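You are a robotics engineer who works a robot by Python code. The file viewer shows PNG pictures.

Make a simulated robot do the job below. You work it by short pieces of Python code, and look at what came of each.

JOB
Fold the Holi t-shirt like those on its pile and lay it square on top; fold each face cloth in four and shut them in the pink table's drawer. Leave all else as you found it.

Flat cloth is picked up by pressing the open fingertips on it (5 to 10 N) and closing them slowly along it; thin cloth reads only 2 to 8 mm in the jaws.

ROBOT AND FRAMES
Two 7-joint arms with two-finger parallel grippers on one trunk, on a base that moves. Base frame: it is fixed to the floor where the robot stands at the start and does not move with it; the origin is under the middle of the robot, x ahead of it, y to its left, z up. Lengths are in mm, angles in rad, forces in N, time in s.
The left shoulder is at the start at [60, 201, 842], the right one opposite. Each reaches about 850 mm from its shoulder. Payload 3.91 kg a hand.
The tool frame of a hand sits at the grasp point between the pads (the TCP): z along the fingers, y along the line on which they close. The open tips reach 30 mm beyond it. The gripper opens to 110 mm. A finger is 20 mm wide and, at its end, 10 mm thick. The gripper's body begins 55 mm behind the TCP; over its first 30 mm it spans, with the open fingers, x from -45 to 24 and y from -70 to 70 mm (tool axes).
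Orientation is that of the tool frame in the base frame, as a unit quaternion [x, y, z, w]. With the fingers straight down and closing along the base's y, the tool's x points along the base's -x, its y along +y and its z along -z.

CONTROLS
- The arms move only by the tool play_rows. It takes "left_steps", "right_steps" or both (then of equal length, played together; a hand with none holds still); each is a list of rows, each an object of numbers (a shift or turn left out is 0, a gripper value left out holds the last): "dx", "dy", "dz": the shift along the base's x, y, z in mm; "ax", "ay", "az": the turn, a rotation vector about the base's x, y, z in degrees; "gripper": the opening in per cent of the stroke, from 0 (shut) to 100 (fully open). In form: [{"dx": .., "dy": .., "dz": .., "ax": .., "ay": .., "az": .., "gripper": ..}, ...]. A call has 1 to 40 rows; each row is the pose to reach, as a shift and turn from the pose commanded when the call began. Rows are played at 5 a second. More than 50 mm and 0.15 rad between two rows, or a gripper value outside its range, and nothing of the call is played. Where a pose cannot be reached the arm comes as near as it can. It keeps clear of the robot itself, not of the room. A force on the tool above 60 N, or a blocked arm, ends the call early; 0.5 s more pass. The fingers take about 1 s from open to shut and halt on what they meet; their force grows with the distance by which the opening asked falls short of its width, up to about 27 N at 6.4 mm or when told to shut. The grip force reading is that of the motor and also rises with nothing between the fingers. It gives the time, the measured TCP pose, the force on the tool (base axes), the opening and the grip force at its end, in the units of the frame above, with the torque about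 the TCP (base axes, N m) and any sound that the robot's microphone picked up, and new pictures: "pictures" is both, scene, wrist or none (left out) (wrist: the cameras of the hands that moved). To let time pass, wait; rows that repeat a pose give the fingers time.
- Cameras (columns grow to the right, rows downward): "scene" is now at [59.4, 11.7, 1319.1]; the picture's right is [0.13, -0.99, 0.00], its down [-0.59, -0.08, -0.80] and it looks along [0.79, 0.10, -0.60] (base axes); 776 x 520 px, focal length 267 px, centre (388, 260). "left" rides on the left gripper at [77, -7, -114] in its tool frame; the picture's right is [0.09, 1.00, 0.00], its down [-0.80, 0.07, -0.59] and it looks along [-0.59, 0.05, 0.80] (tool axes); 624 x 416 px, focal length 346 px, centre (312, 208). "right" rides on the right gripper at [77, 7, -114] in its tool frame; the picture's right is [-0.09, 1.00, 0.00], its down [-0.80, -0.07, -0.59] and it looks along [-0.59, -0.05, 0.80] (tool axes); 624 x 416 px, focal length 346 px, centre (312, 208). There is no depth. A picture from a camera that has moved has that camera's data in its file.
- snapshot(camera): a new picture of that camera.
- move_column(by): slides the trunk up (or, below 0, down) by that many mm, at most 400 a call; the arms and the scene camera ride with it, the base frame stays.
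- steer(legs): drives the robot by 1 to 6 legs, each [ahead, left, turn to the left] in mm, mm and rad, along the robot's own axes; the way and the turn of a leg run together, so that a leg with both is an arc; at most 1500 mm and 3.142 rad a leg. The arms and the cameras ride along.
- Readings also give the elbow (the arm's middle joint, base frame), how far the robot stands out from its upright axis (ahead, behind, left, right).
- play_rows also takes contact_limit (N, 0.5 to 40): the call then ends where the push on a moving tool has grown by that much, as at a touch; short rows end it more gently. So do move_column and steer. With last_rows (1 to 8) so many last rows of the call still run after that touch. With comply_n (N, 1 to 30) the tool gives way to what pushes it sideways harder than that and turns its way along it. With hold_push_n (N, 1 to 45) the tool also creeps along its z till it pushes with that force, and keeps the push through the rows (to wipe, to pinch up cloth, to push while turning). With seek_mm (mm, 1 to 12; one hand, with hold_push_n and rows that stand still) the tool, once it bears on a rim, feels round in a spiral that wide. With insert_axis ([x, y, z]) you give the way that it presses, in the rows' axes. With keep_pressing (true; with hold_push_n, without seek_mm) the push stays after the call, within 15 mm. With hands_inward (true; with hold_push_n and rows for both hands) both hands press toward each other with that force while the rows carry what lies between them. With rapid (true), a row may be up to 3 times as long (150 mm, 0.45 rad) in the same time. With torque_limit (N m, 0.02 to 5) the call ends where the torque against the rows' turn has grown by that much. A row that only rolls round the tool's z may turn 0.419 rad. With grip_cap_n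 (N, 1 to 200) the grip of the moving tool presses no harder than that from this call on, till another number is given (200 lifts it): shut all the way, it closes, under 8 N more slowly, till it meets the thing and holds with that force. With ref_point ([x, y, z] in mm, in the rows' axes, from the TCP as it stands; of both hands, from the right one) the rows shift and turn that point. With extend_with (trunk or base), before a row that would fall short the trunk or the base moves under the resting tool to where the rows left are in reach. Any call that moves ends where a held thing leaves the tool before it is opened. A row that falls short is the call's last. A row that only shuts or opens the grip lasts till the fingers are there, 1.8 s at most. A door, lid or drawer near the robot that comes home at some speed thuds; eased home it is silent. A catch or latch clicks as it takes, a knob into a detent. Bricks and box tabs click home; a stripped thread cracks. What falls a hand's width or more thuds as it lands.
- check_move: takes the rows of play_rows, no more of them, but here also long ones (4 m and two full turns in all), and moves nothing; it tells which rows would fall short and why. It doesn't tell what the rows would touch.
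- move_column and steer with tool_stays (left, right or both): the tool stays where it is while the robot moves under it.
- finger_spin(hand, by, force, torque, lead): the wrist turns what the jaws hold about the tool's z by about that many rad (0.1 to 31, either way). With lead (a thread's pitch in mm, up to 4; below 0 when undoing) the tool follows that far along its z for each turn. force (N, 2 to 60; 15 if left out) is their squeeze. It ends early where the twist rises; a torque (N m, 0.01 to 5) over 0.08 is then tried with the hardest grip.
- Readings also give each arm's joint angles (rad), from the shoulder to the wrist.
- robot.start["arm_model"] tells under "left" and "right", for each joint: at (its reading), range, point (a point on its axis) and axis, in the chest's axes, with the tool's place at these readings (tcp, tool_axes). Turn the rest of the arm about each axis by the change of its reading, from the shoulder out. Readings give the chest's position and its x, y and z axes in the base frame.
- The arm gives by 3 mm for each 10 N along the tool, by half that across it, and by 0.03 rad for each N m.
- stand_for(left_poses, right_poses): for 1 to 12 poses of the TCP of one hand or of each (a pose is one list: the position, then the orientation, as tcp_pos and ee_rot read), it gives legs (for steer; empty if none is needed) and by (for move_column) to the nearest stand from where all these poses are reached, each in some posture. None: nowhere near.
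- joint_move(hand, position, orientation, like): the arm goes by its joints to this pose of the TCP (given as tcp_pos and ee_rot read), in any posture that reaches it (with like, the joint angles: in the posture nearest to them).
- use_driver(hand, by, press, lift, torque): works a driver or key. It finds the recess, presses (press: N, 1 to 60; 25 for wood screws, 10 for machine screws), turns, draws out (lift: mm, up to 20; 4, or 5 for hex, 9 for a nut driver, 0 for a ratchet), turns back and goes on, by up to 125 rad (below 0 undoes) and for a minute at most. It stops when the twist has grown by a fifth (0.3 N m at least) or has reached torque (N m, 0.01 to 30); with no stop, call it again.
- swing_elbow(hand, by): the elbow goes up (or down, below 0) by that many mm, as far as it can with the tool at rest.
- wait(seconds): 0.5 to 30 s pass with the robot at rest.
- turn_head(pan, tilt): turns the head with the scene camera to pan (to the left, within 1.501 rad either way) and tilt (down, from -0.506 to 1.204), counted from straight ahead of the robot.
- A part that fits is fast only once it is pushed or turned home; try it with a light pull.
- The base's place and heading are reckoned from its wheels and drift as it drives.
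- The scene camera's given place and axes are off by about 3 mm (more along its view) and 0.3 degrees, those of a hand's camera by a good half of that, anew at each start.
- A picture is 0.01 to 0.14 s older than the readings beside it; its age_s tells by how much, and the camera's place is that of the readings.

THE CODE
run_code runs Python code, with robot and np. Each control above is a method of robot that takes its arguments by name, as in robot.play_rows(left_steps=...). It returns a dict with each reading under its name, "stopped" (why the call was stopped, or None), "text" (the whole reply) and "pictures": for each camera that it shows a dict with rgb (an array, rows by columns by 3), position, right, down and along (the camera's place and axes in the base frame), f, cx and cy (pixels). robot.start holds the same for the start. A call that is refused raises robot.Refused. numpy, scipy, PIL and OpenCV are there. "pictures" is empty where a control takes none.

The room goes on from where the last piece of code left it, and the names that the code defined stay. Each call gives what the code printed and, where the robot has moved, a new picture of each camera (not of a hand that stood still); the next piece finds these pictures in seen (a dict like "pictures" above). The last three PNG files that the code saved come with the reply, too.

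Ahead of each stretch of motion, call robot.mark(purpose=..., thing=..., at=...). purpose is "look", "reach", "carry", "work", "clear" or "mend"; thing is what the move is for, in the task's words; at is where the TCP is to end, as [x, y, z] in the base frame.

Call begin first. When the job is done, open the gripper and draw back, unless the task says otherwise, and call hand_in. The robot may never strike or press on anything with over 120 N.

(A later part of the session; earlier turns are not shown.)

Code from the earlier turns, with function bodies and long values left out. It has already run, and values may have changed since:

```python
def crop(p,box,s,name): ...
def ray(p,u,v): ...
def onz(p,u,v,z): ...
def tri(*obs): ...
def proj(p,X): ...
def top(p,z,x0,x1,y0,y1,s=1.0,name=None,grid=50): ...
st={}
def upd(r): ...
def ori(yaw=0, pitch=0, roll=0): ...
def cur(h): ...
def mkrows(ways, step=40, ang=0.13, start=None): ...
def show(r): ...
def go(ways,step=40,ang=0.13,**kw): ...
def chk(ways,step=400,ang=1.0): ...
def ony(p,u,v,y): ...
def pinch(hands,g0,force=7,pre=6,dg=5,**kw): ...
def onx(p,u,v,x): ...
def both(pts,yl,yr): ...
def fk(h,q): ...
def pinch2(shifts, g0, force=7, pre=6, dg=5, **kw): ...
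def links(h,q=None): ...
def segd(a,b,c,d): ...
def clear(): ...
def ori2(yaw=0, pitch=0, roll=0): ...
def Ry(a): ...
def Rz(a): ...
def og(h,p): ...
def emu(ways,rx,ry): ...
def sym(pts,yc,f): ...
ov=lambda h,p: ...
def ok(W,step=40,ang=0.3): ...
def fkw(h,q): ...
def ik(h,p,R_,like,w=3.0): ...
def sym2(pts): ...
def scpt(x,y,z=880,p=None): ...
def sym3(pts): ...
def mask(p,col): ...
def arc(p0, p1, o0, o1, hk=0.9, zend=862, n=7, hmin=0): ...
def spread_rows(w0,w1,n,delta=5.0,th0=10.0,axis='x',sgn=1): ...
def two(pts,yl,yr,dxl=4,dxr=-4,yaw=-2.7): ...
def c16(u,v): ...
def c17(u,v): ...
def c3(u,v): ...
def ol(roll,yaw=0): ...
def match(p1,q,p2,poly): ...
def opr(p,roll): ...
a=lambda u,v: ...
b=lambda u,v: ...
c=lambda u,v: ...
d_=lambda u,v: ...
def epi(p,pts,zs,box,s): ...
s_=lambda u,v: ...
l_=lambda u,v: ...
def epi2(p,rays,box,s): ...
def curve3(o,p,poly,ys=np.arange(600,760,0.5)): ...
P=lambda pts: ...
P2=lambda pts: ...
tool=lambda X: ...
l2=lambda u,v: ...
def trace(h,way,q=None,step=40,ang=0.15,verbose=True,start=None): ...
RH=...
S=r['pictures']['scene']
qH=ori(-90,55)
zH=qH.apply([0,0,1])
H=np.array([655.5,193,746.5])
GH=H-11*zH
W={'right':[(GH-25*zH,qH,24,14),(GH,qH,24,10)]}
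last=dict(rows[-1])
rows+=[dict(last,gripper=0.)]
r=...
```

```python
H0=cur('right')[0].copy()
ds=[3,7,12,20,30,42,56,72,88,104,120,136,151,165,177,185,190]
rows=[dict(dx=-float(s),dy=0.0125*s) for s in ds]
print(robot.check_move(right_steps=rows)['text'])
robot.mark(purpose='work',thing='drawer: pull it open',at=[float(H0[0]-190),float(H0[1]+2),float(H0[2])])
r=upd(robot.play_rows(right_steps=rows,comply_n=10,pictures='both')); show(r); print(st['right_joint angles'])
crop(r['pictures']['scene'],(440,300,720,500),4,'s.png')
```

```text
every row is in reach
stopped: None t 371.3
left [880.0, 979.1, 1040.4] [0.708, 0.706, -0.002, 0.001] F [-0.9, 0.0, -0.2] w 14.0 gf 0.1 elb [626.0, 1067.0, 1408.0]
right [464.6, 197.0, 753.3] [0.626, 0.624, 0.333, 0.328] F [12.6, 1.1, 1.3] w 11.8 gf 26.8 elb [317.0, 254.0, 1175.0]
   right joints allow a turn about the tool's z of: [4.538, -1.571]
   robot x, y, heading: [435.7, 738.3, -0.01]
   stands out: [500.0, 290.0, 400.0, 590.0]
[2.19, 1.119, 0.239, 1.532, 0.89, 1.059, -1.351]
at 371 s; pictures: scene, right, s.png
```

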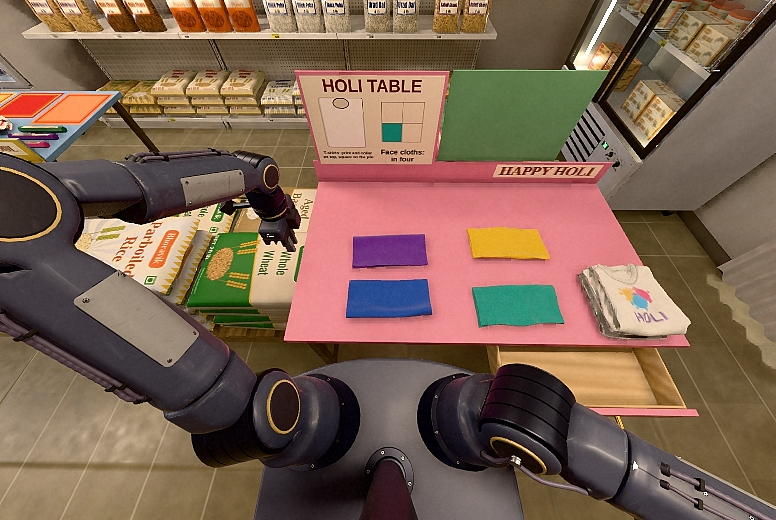

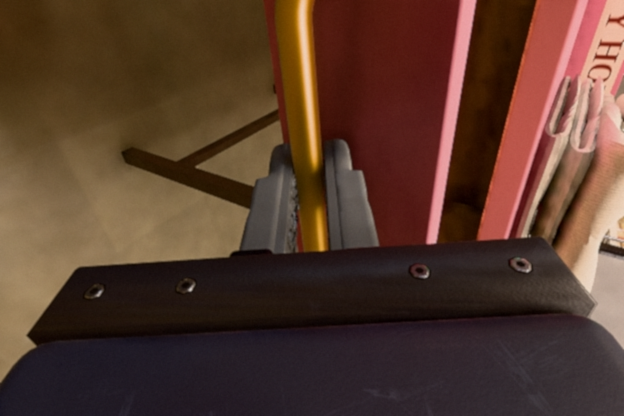

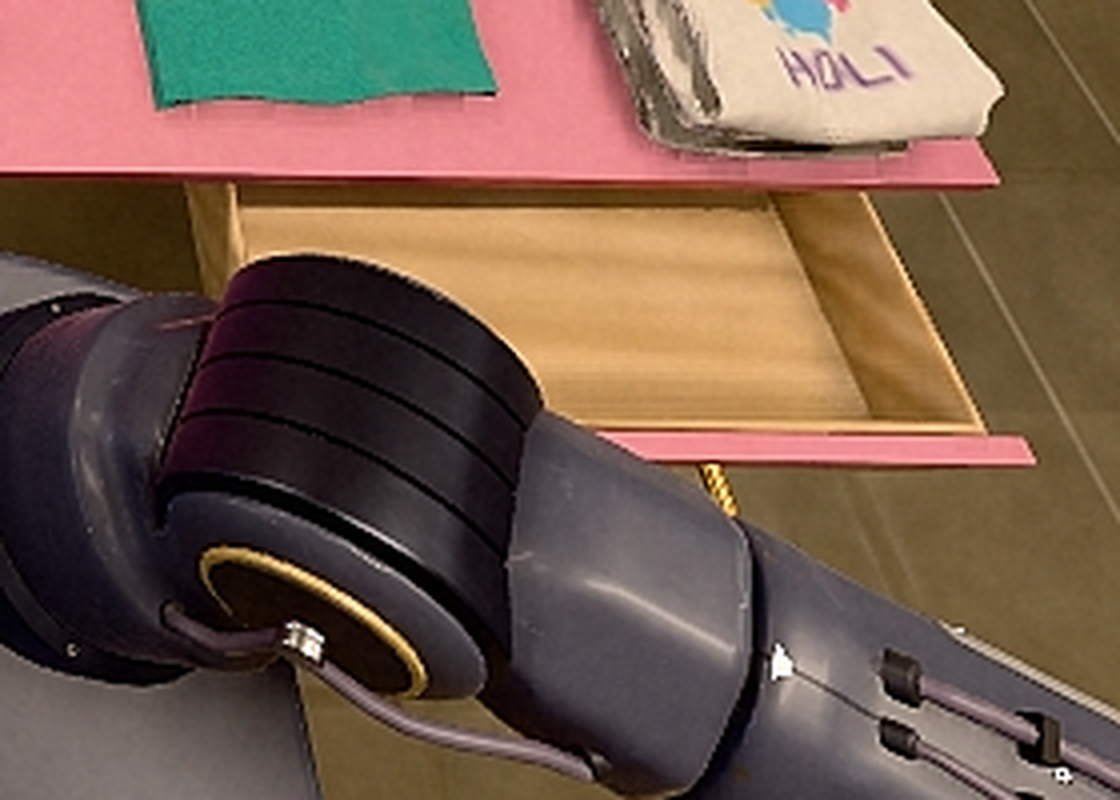

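```python
S=r['pictures']['scene']; sc35=S
f_=lambda u,v:(S,440+u/4,300+v/4)
xf=690-181
print('front panel top outer corner',onx(*f_(1037,465),xf-3).round(),'inner',[onz(*f_(1025,437),z).round().tolist() for z in (790,795,800)])
for z in (770,780,790): print(z,'rim FR inner',onz(*f_(975,424),z).round(),'rim BR',onz(*f_(860,195),z).round(),'rim L',onz(*f_(234,185),z).round(),onz(*f_(243,262),z).round())
for z in (700,710,720,730): print(z,'floor FR',onz(*f_(868,415),z).round(),'BR',onz(*f_(775,208),z).round(),'BL',onz(*f_(243,207),z).round())
crop(S,(600,335,710,425),10,'s.png')
RD2=r['pictures']['right']
print([onx(RD2,u,v,x).round().tolist() for (u,v,x) in ((440,125,xf),(452,125,xf+18),(497,125,677),(538,125,677))])
```

```text
front panel top outer corner [506. -94. 745.] inner [[520.0, -50.0, 790.0], [520.0, -45.0, 795.0], [519.0, -40.0, 800.0]]
770 rim FR inner [529. -42. 770.] rim BR [676. -47. 770.] rim L [688. 409. 770.] [634. 416. 770.]
780 rim FR inner [528. -33. 780.] rim BR [674. -38. 780.] rim L [685. 414. 780.] [632. 420. 780.]
790 rim FR inner [528. -23. 790.] rim BR [671. -28. 790.] rim L [682. 418. 790.] [630. 424. 790.]
700 floor FR [539. -37. 700.] BR [684. -43. 700.] BL [689. 378. 700.]
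710 floor FR [539. -28. 710.] BR [682. -34. 710.] BL [686. 382. 710.]
720 floor FR [538. -19. 720.] BR [679. -25. 720.] BL [684. 386. 720.]
730 floor FR [537. -10. 730.] BR [677. -16. 730.] BL [681. 390. 730.]
[[509.0, 214.0, 788.0], [527.0, 207.0, 789.0], [677.0, 147.0, 789.0], [677.0, 152.0, 817.0]]
at 371 s; pictures: s.png
```

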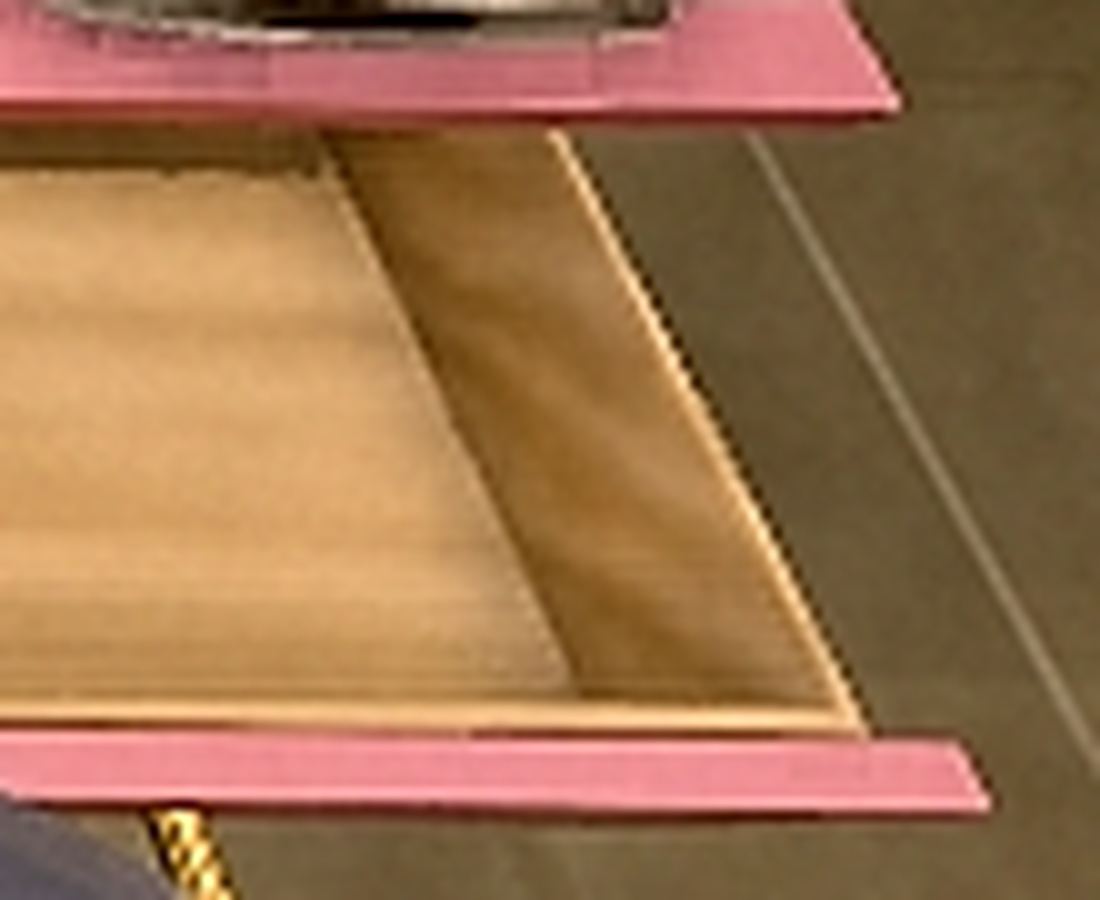

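```python
rows=[dict(dx=-float(s),dy=0.018*s) for s in np.arange(10,131,10)]
t=robot.check_move(right_steps=rows)['text']; print(t)
if t.startswith('every row'):
    p=cur('right')[0]
    robot.mark(purpose='work',thing='drawer: pull it open',at=[float(p[0]-130),float(p[1]+2),float(p[2])])
    r=upd(robot.play_rows(right_steps=rows,contact_limit=14,pictures='both')); show(r); print(st['right_joint angles'])
    crop(r['pictures']['scene'],(440,300,760,520),4,'s.png')
```

```text
every row is in reach
stopped: None t 377.0
left [879.9, 979.5, 1040.4] [0.708, 0.706, -0.002, 0.001] F [-0.8, 0.1, -0.3] w 14.0 gf 0.0 elb [625.0, 1067.0, 1406.0]
right [333.0, 200.2, 753.5] [0.627, 0.623, 0.332, 0.328] F [12.7, 5.6, 3.1] w 11.8 gf 26.8 elb [330.0, 241.0, 1129.0]
   right joints allow a turn about the tool's z of: [4.363, -1.571]
   robot x, y, heading: [435.7, 738.3, -0.01]
   stands out: [500.0, 320.0, 400.0, 580.0]
[2.108, 1.239, -0.269, 1.206, 1.091, 1.546, -1.431]
at 377 s; pictures: scene, right, s.png
```

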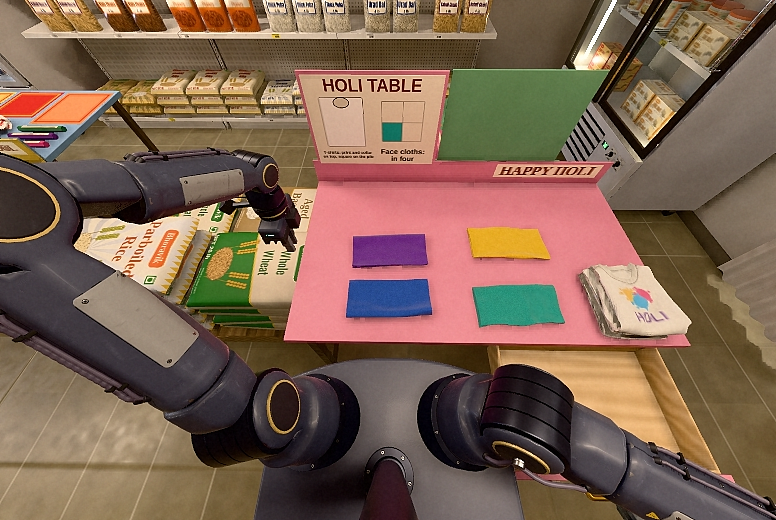

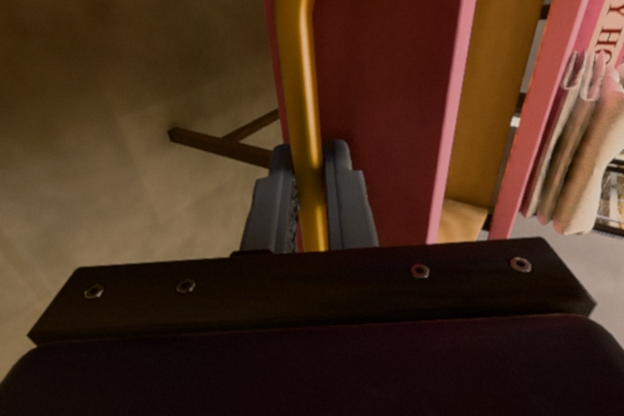

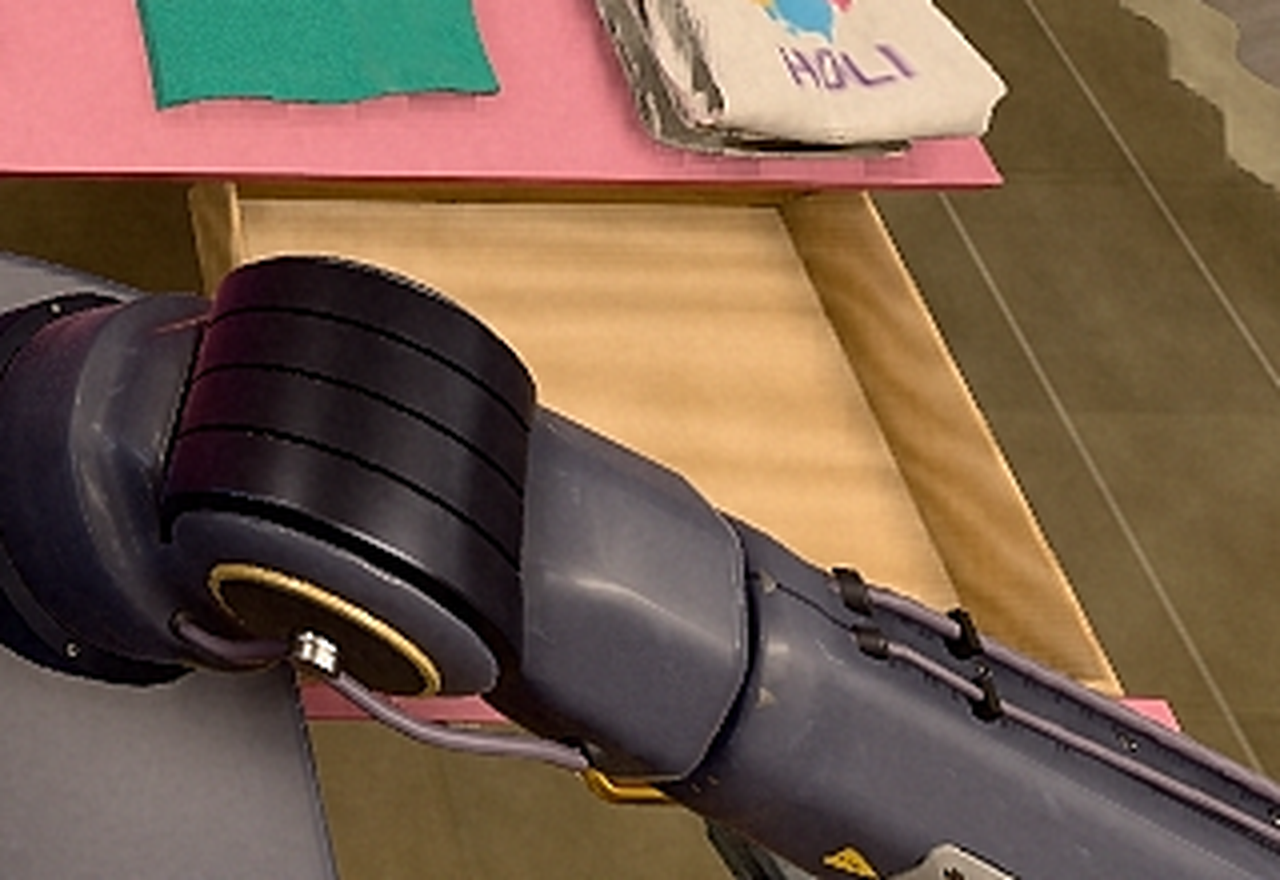

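```python
pr,qr=cur('right'); H1=pr.copy()
W={'right':[(pr+[2,0,0],None,24,2),(pr+[1,0,0],None,24,2),(pr+[-24,0,20],None,24,14),(pr+[-10,15,90],ori(-80,42),50,30),((480,270,930),ori(-45,20),50,45),((700,335,950),ori(-10,4),50,45),((790,349,925),ori(1.5,0),50,35)]}
trace('right',W['right'])
if ok(W,35,0.14):
    robot.mark(purpose='reach',thing='teal face cloth, middle',at=[790,349,925])
    r=go(W,35,0.14,pictures='both'); print(st['right_joint angles']); RT=r['pictures']['right']; S=r['pictures']['scene']
    top(RT,828,690,900,190,510,3,'t.png'); crop(S,(440,300,760,520),4,'s.png')
```

```text
[335. 200. 754.] [ 2.1   1.23 -0.27  1.22  1.09  1.54 -1.43] elb [ 332.  240. 1130.] err 0.0 maxdq 0.01
   [334. 200. 754.] [ 2.1   1.23 -0.27  1.22  1.09  1.54 -1.43] elb [ 331.  240. 1130.] err 0.0 maxdq 0.0
   [309. 200. 774.] [ 2.14  1.22 -0.29  1.18  1.07  1.6  -1.41] elb [ 322.  246. 1138.] err 0.0 maxdq 0.06
   [323. 215. 844.] [ 2.05  0.88 -0.36  1.56  1.01  1.38 -1.64] elb [ 372.  246. 1244.] err 0.0 maxdq 0.38
   [480. 270. 930.] [ 1.63  0.19 -0.29  2.26  0.86  0.68 -1.87] elb [ 490.  362. 1410.] err 0.0 maxdq 0.21
   [700. 335. 950.] [ 0.68  0.16 -0.06  2.26 -0.44  0.48 -0.22] elb [ 535.  389. 1422.] err 0.0 maxdq 0.47
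   [790. 349. 925.] [ 0.5   0.42 -0.02  2.01 -0.54  0.6  -0.12] elb [ 614.  366. 1387.] err 0.0 maxdq 0.13
every row is in reach
stopped: None t 382.1
left [879.6, 979.2, 1040.4] [0.708, 0.706, -0.001, 0.001] F [-1.0, -0.2, -0.3] w 14.0 gf 0.0 elb [625.0, 1067.0, 1408.0]
right [783.3, 347.1, 923.9] [-0.016, 1.0, -0.005, 0.002] F [0.0, 0.3, 0.3] w 54.7 gf 0.0 elb [615.0, 375.0, 1393.0]
   right joints allow a turn about the tool's z of: [4.538, -3.316]
   robot x, y, heading: [435.7, 738.3, -0.01]
   stands out: [500.0, 290.0, 400.0, 440.0]
[0.443, 0.405, -0.112, 2.042, -0.506, 0.559, -0.169]
at 382 s; pictures: scene, right, t.png, s.png
```

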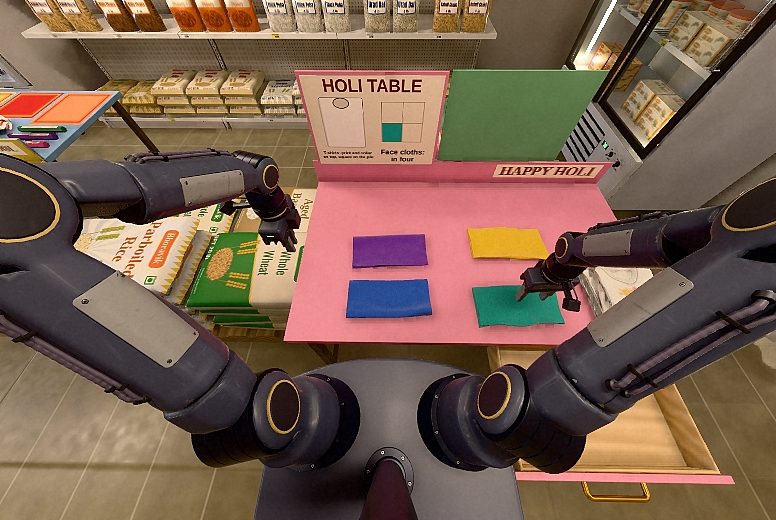

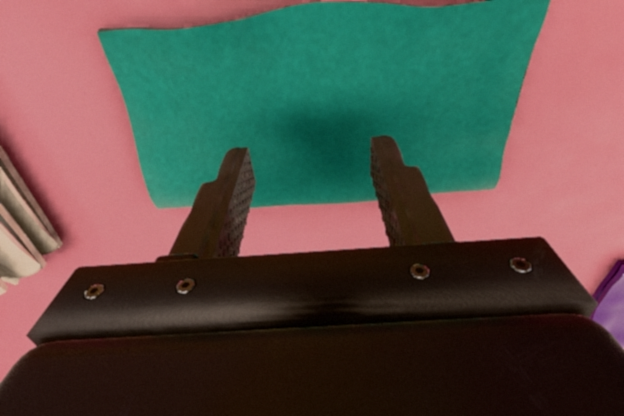

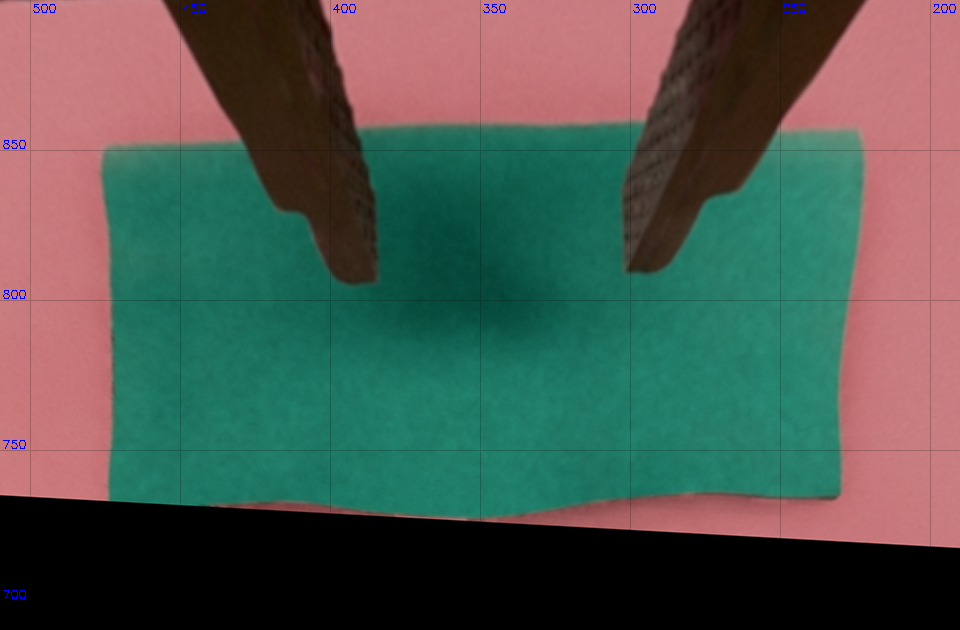

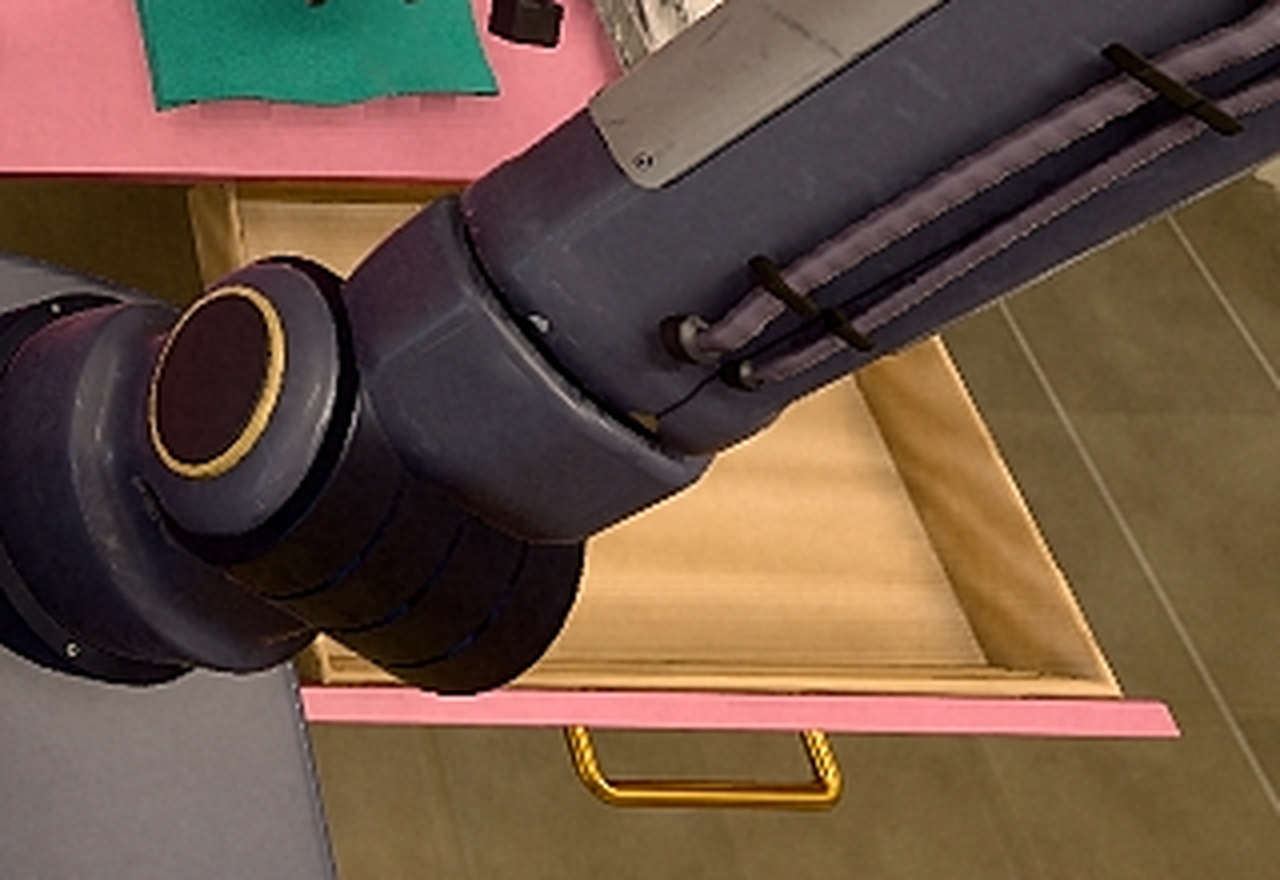

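```python
sc36=S; f_=lambda u,v:(sc36,440+u/4,300+v/4)
hl=onz(*f_(598,790),746.5); hr=onz(*f_(843,795),746.5); hp1=onz(*f_(574,730),746.5); hp2=onz(*f_(814,735),746.5); print(hl.round(),hr.round(),hp1.round(),hp2.round())
for z in (760,770,775,780,790):
    A=onz(*f_(1100,682),z); B=onz(*f_(330,673),z); print(z,A.round(),B.round(),((A+B)/2).round())
for z in (700,705,710,715,720,725): print(z,onz(*f_(988,664),z).round(), onz(sc35,440+775/4,300+208/4,z).round())
print(onz(*f_(1180,735),789).round(),onz(*f_(1162,703),789).round())
```

```text
[346. 268. 746.] [342. 127. 747.] [373. 272. 746.] [369. 130. 746.]
760 [394. -44. 760.] [402. 415. 760.] [398. 185. 760.]
770 [395. -34. 770.] [403. 419. 770.] [399. 192. 770.]
775 [396. -30. 775.] [404. 421. 775.] [400. 196. 775.]
780 [396. -25. 780.] [404. 423. 780.] [400. 199. 780.]
790 [397. -15. 790.] [405. 427. 790.] [401. 206. 790.]
700 [397. -36. 700.] [684. -43. 700.]
705 [398. -31. 705.] [683. -39. 705.]
710 [398. -27. 710.] [682. -34. 710.]
715 [399. -22. 715.] [681. -30. 715.]
720 [399. -18. 720.] [679. -25. 720.]
725 [400. -13. 725.] [678. -21. 725.]
[373. -45. 789.] [387. -45. 789.]
at 382 s; pictures: none, as the robot has not moved
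```

```python
robot.mark(purpose='reach',thing='teal face cloth, middle',at=[794,351,858])
r=go({'right':[((794,351,880),ori(1.5,0),50,25),((794,351,859),ori(1.5,0),50,11)]},25,0.14)
robot.mark(purpose='work',thing='teal face cloth: pinch its middle',at=[794,351,855])
r=pinch2({'right':(0,0)},50,force=9,pre=5,dg=5,pictures='both'); RT=r['pictures']['right']; S=r['pictures']['scene']
top(S,828,690,900,190,510,3,'t.png')
```

```text
stopped: None t 383.3
left [879.7, 979.2, 1040.5] [0.708, 0.706, -0.001, 0.001] F [-0.9, 0.2, -0.3] w 14.0 gf 0.0 elb [625.0, 1067.0, 1408.0]
right [793.7, 350.9, 859.8] [-0.015, 1.0, 0.0, 0.002] F [0.1, 0.1, 0.8] w 54.7 gf 0.0 elb [669.0, 361.0, 1353.0]
   right joints allow a turn about the tool's z of: [4.538, -3.316]
   robot x, y, heading: [435.7, 738.3, -0.01]
   stands out: [500.0, 290.0, 400.0, 450.0]
stopped: None t 389.1
left [879.7, 979.5, 1040.4] [0.708, 0.706, -0.002, 0.001] F [-0.8, 0.1, -0.2] w 14.0 gf 0.0 elb [625.0, 1067.0, 1407.0]
right [794.3, 350.3, 857.9] [-0.015, 1.0, -0.003, 0.004] F [0.4, -1.4, 8.5] w 9.0 gf 26.9 elb [672.0, 362.0, 1352.0]
   right joints allow a turn about the tool's z of: [4.538, -3.316]
   robot x, y, heading: [435.7, 738.3, -0.01]
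   stands out: [500.0, 290.0, 400.0, 450.0]
at 389 s; pictures: scene, right, t.png
```

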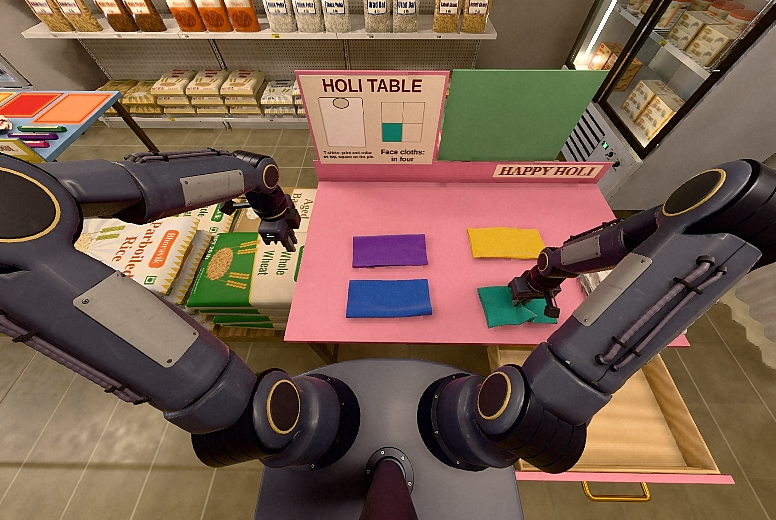

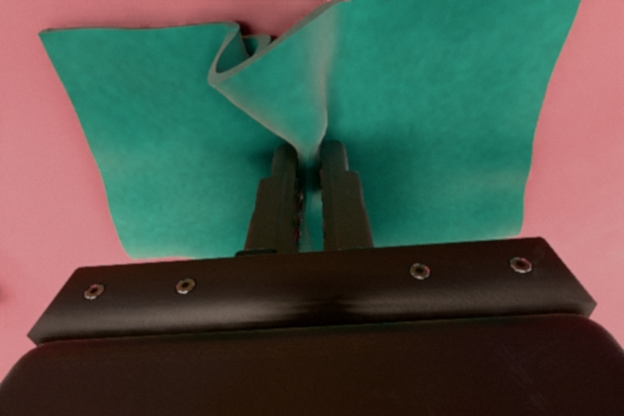

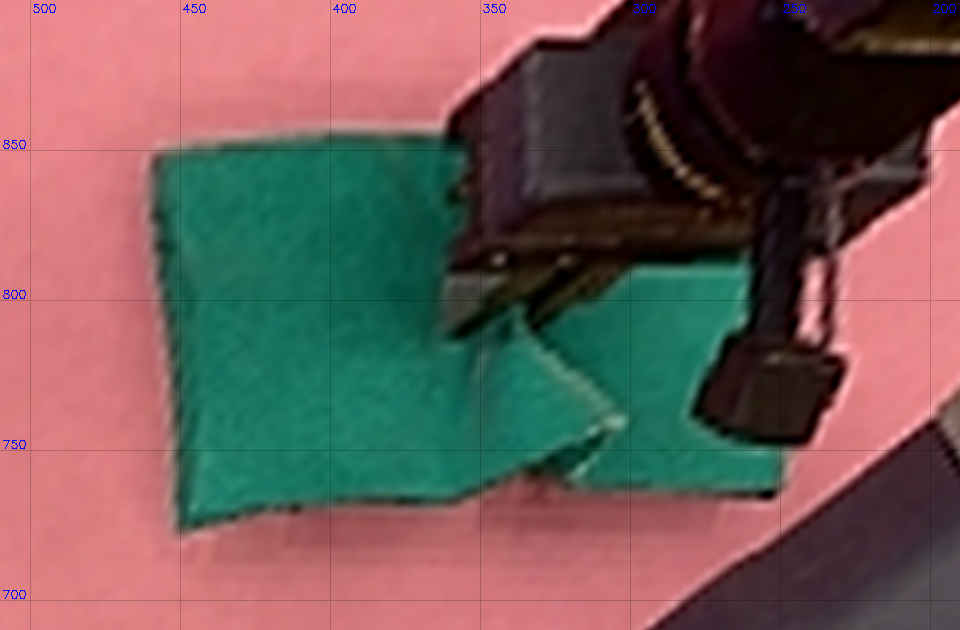

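```python
robot.mark(purpose='carry',thing='teal face cloth',at=[780,345,1000])
r=go({'right':[((794,351,900),ori(1,0),0,15),((780,345,1000),ori(0,0),0,28)]},25,0.14,pictures='both'); S=r['pictures']['scene']
crop(S,(470,240,610,380),7,'s.png')
```

```text
stopped: None t 391.0
left [879.7, 979.4, 1040.5] [0.708, 0.706, -0.002, 0.001] F [-0.7, 0.1, -0.3] w 14.0 gf 0.0 elb [625.0, 1067.0, 1407.0]
right [780.1, 345.5, 997.7] [0.001, 1.0, 0.002, -0.005] F [0.0, 0.0, 0.0] w 8.5 gf 27.3 elb [562.0, 395.0, 1420.9]
   right joints allow a turn about the tool's z of: [4.538, -2.967]
   robot x, y, heading: [435.7, 738.3, -0.01]
   stands out: [500.0, 290.0, 400.0, 440.0]
at 391 s; pictures: scene, right, s.png
```

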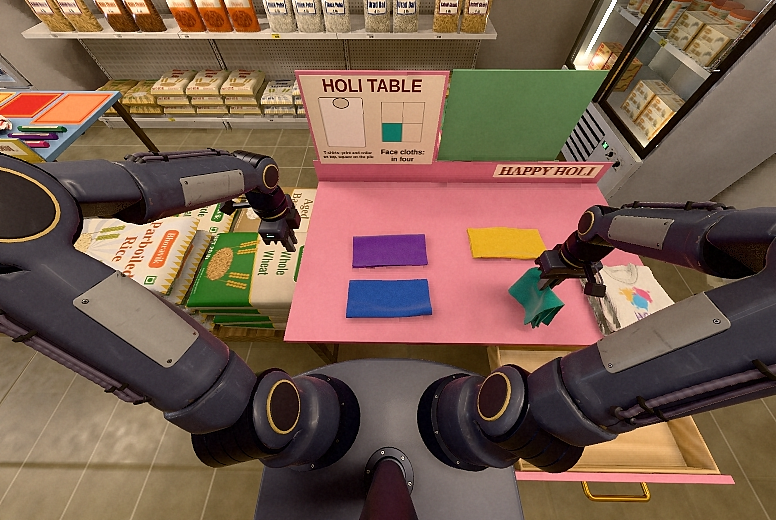

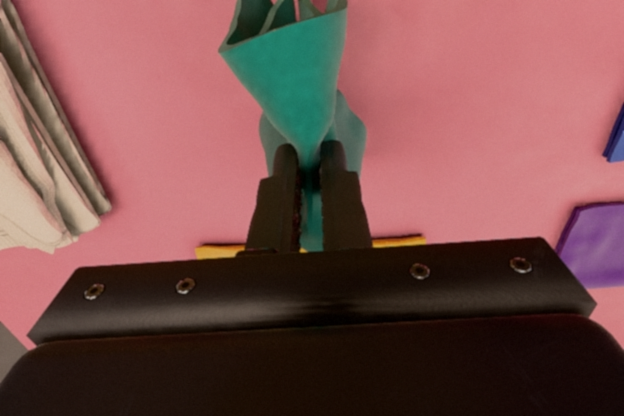

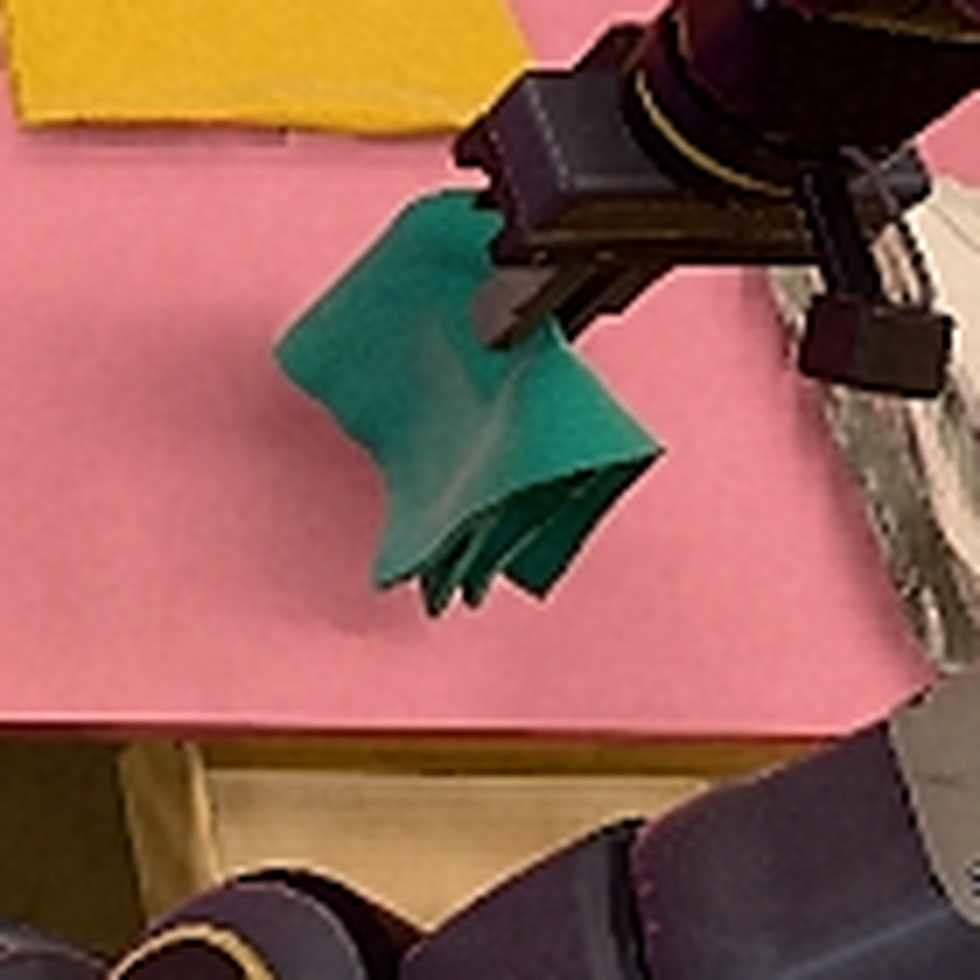

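```python
def drape(x,y,yaw=0.8):
    # y: where the TCP ends; the packet lies from there 125 mm to the left
    return [((x,y+168,875),ori(yaw,0,8),0,30),((x,y+148,846),ori(yaw,0,14),0,20),((x,y+108,816),ori(yaw,0,24),0,20),((x,y+62,786),ori(yaw,0,33),0,20),((x,y+20,760),ori(yaw,0,40),0,18),((x,y,749),ori(yaw,0,42),0,12)]
W={'right':[((680,295,995),ori(0.8,0,0),0,35),((610,265,955),ori(0.8,0,2),0,30)]+drape(606,90)}
trace('right',W['right'])
if ok(W,30,0.14):
    robot.mark(purpose='carry',thing='teal face cloth: lay it folded in the drawer',at=[606,90,749])
    r=go(W,30,0.14,pictures='both'); print(st['right_joint angles']); S=r['pictures']['scene']; crop(S,(500,310,720,500),5,'s.png')
```

```text
[680. 295. 995.] [ 0.61  0.05 -0.21  2.14 -0.35  0.72 -0.6 ] elb [ 509.  410. 1434.] err 0.0 maxdq 0.22
   [610. 265. 955.] [ 0.84  0.11 -0.31  2.18 -0.18  0.58 -1.03] elb [ 520.  393. 1426.] err 0.0 maxdq 0.23
   [606. 258. 875.] [ 1.05  0.4  -0.2   2.09  0.01  0.46 -1.25] elb [ 560.  320. 1373.] err 0.0 maxdq 0.15
   [606. 238. 846.] [ 1.15  0.54 -0.14  1.93  0.07  0.58 -1.34] elb [ 565.  286. 1338.] err 0.0 maxdq 0.16
   [606. 198. 816.] [ 1.25  0.73 -0.1   1.61  0.1   0.87 -1.41] elb [ 565.  247. 1283.] err 0.0 maxdq 0.31
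   [606. 152. 786.] [ 1.31  0.96 -0.08  1.22  0.12  1.19 -1.44] elb [ 565.  217. 1212.] err 0.0 maxdq 0.39
   [606. 110. 760.] [ 1.35  1.21 -0.07  0.77  0.12  1.52 -1.44] elb [ 561.  203. 1128.] err 0.1 maxdq 0.46
   [606.  90. 749.] [ 1.37  1.35 -0.07  0.48  0.12  1.69 -1.43] elb [ 558.  206. 1078.] err 0.1 maxdq 0.29
every row is in reach
stopped: None t 398.1
left [879.6, 978.9, 1040.6] [0.708, 0.706, -0.001, 0.001] F [-0.9, 0.2, -0.2] w 14.0 gf 0.0 elb [625.0, 1067.0, 1407.0]
right [605.6, 89.5, 749.1] [-0.005, 0.933, 0.361, 0.004] F [-0.7, 1.0, 2.6] w 8.7 gf 27.5 elb [559.0, 207.0, 1077.0]
   right joints allow a turn about the tool's z of: [4.538, -1.571]
   robot x, y, heading: [435.7, 738.3, -0.01]
   stands out: [500.0, 290.0, 400.0, 840.0]
[1.37, 1.358, -0.101, 0.466, 0.159, 1.702, -1.438]
at 398 s; pictures: scene, right, s.png
```

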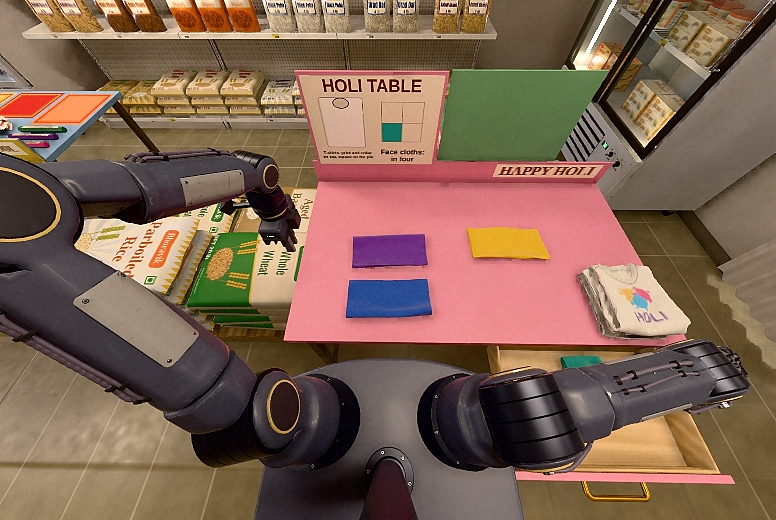

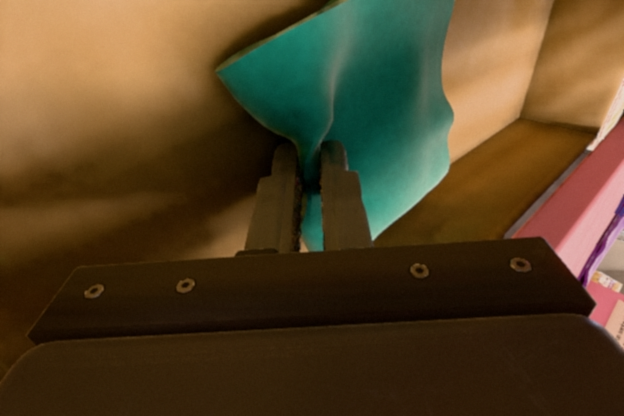

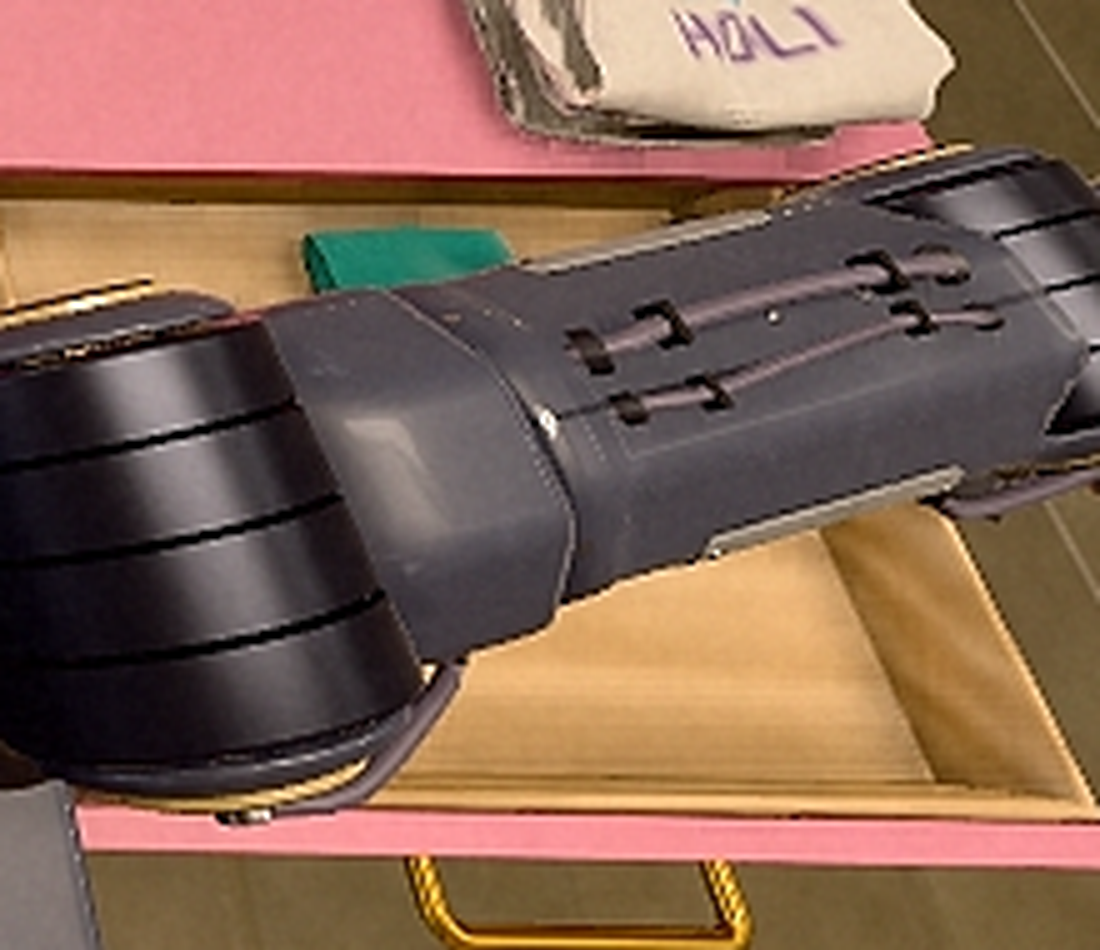

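```python
def leave(x,y,yaw=0.8):
    return [((x,y,752),ori(yaw,0,42),20,2),((x,y-1,754),ori(yaw,0,42),20,1.2),((x,y-11,767),ori(yaw,0,36),20,8),((x,y-8,803),ori(yaw,0,25),20,18),((x,y+55,900),ori(yaw,0,0),50,35)]
W={'right':leave(606,90)}
if ok(W,30,0.14):
    robot.mark(purpose='clear',thing='teal face cloth',at=[606,145,900])
    r=go(W,30,0.14,pictures='both'); RT=r['pictures']['right']; top(RT,722,490,720,0,300,3.5,'t.png')
```

```text
every row is in reach
stopped: None t 401.6
left [879.7, 978.6, 1040.6] [0.708, 0.706, -0.002, 0.001] F [-0.8, 0.0, -0.2] w 14.0 gf 0.0 elb [625.0, 1067.0, 1407.0]
right [605.7, 145.0, 898.6] [-0.006, 1.0, -0.003, 0.0] F [0.0, 0.3, 0.1] w 54.7 gf 0.1 elb [559.0, 312.0, 1366.0]
   right joints allow a turn about the tool's z of: [5.236, -2.443]
   robot x, y, heading: [435.7, 738.3, -0.01]
   stands out: [500.0, 290.0, 400.0, 650.0]
at 402 s; pictures: scene, right, t.png
```

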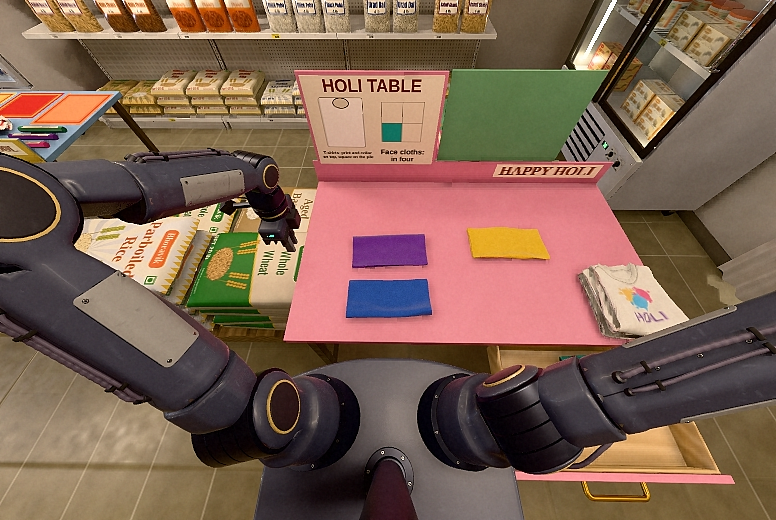

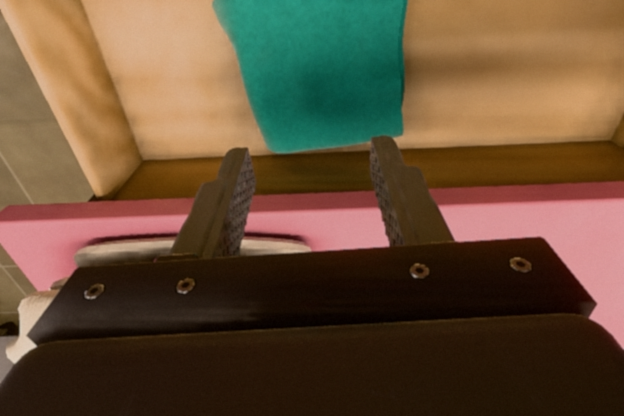

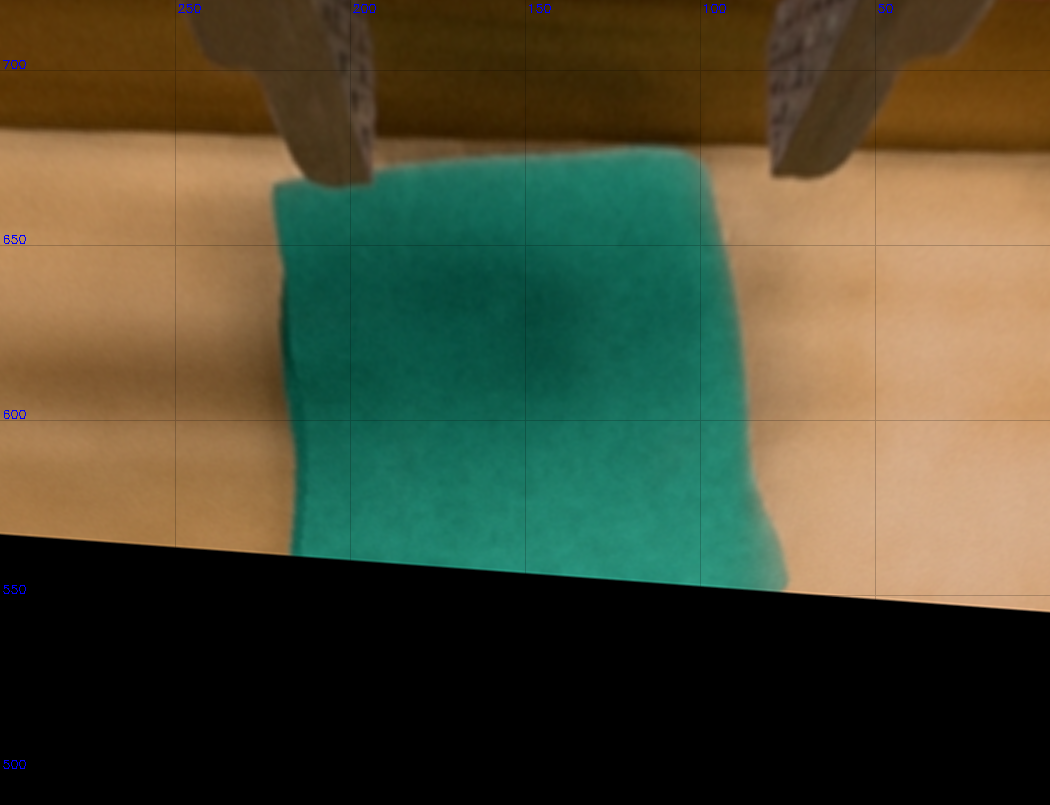

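```python
W={'right':[((640,265,945),ori(0,0),50,40),((850,318,950),ori(-1,0),50,45),((1015,325,935),ori(-1.7,0),50,40)]}
if ok(W,40,0.14):
    robot.mark(purpose='reach',thing='yellow face cloth, middle',at=[1022,325,859])
    r=go(W,40,0.14,pictures='both'); RT=r['pictures']['right']; top(RT,828,920,1130,165,485,3,'t.png'); crop(r['pictures']['scene'],(500,310,720,500),5,'s.png')
```

```text
every row is in reach
stopped: None t 405.5
left [879.7, 979.3, 1040.5] [0.708, 0.706, -0.001, 0.001] F [-0.8, 0.2, -0.1] w 14.0 gf 0.1 elb [624.0, 1067.0, 1408.0]
right [1014.8, 324.5, 935.3] [0.012, 1.0, -0.001, 0.0] F [-0.1, 0.2, 0.2] w 54.7 gf 0.1 elb [751.0, 398.0, 1296.0]
   right joints allow a turn about the tool's z of: [3.665, -2.967]
   robot x, y, heading: [435.7, 738.3, -0.01]
   stands out: [630.0, 290.0, 400.0, 460.0]
at 406 s; pictures: scene, right, t.png, s.png
```

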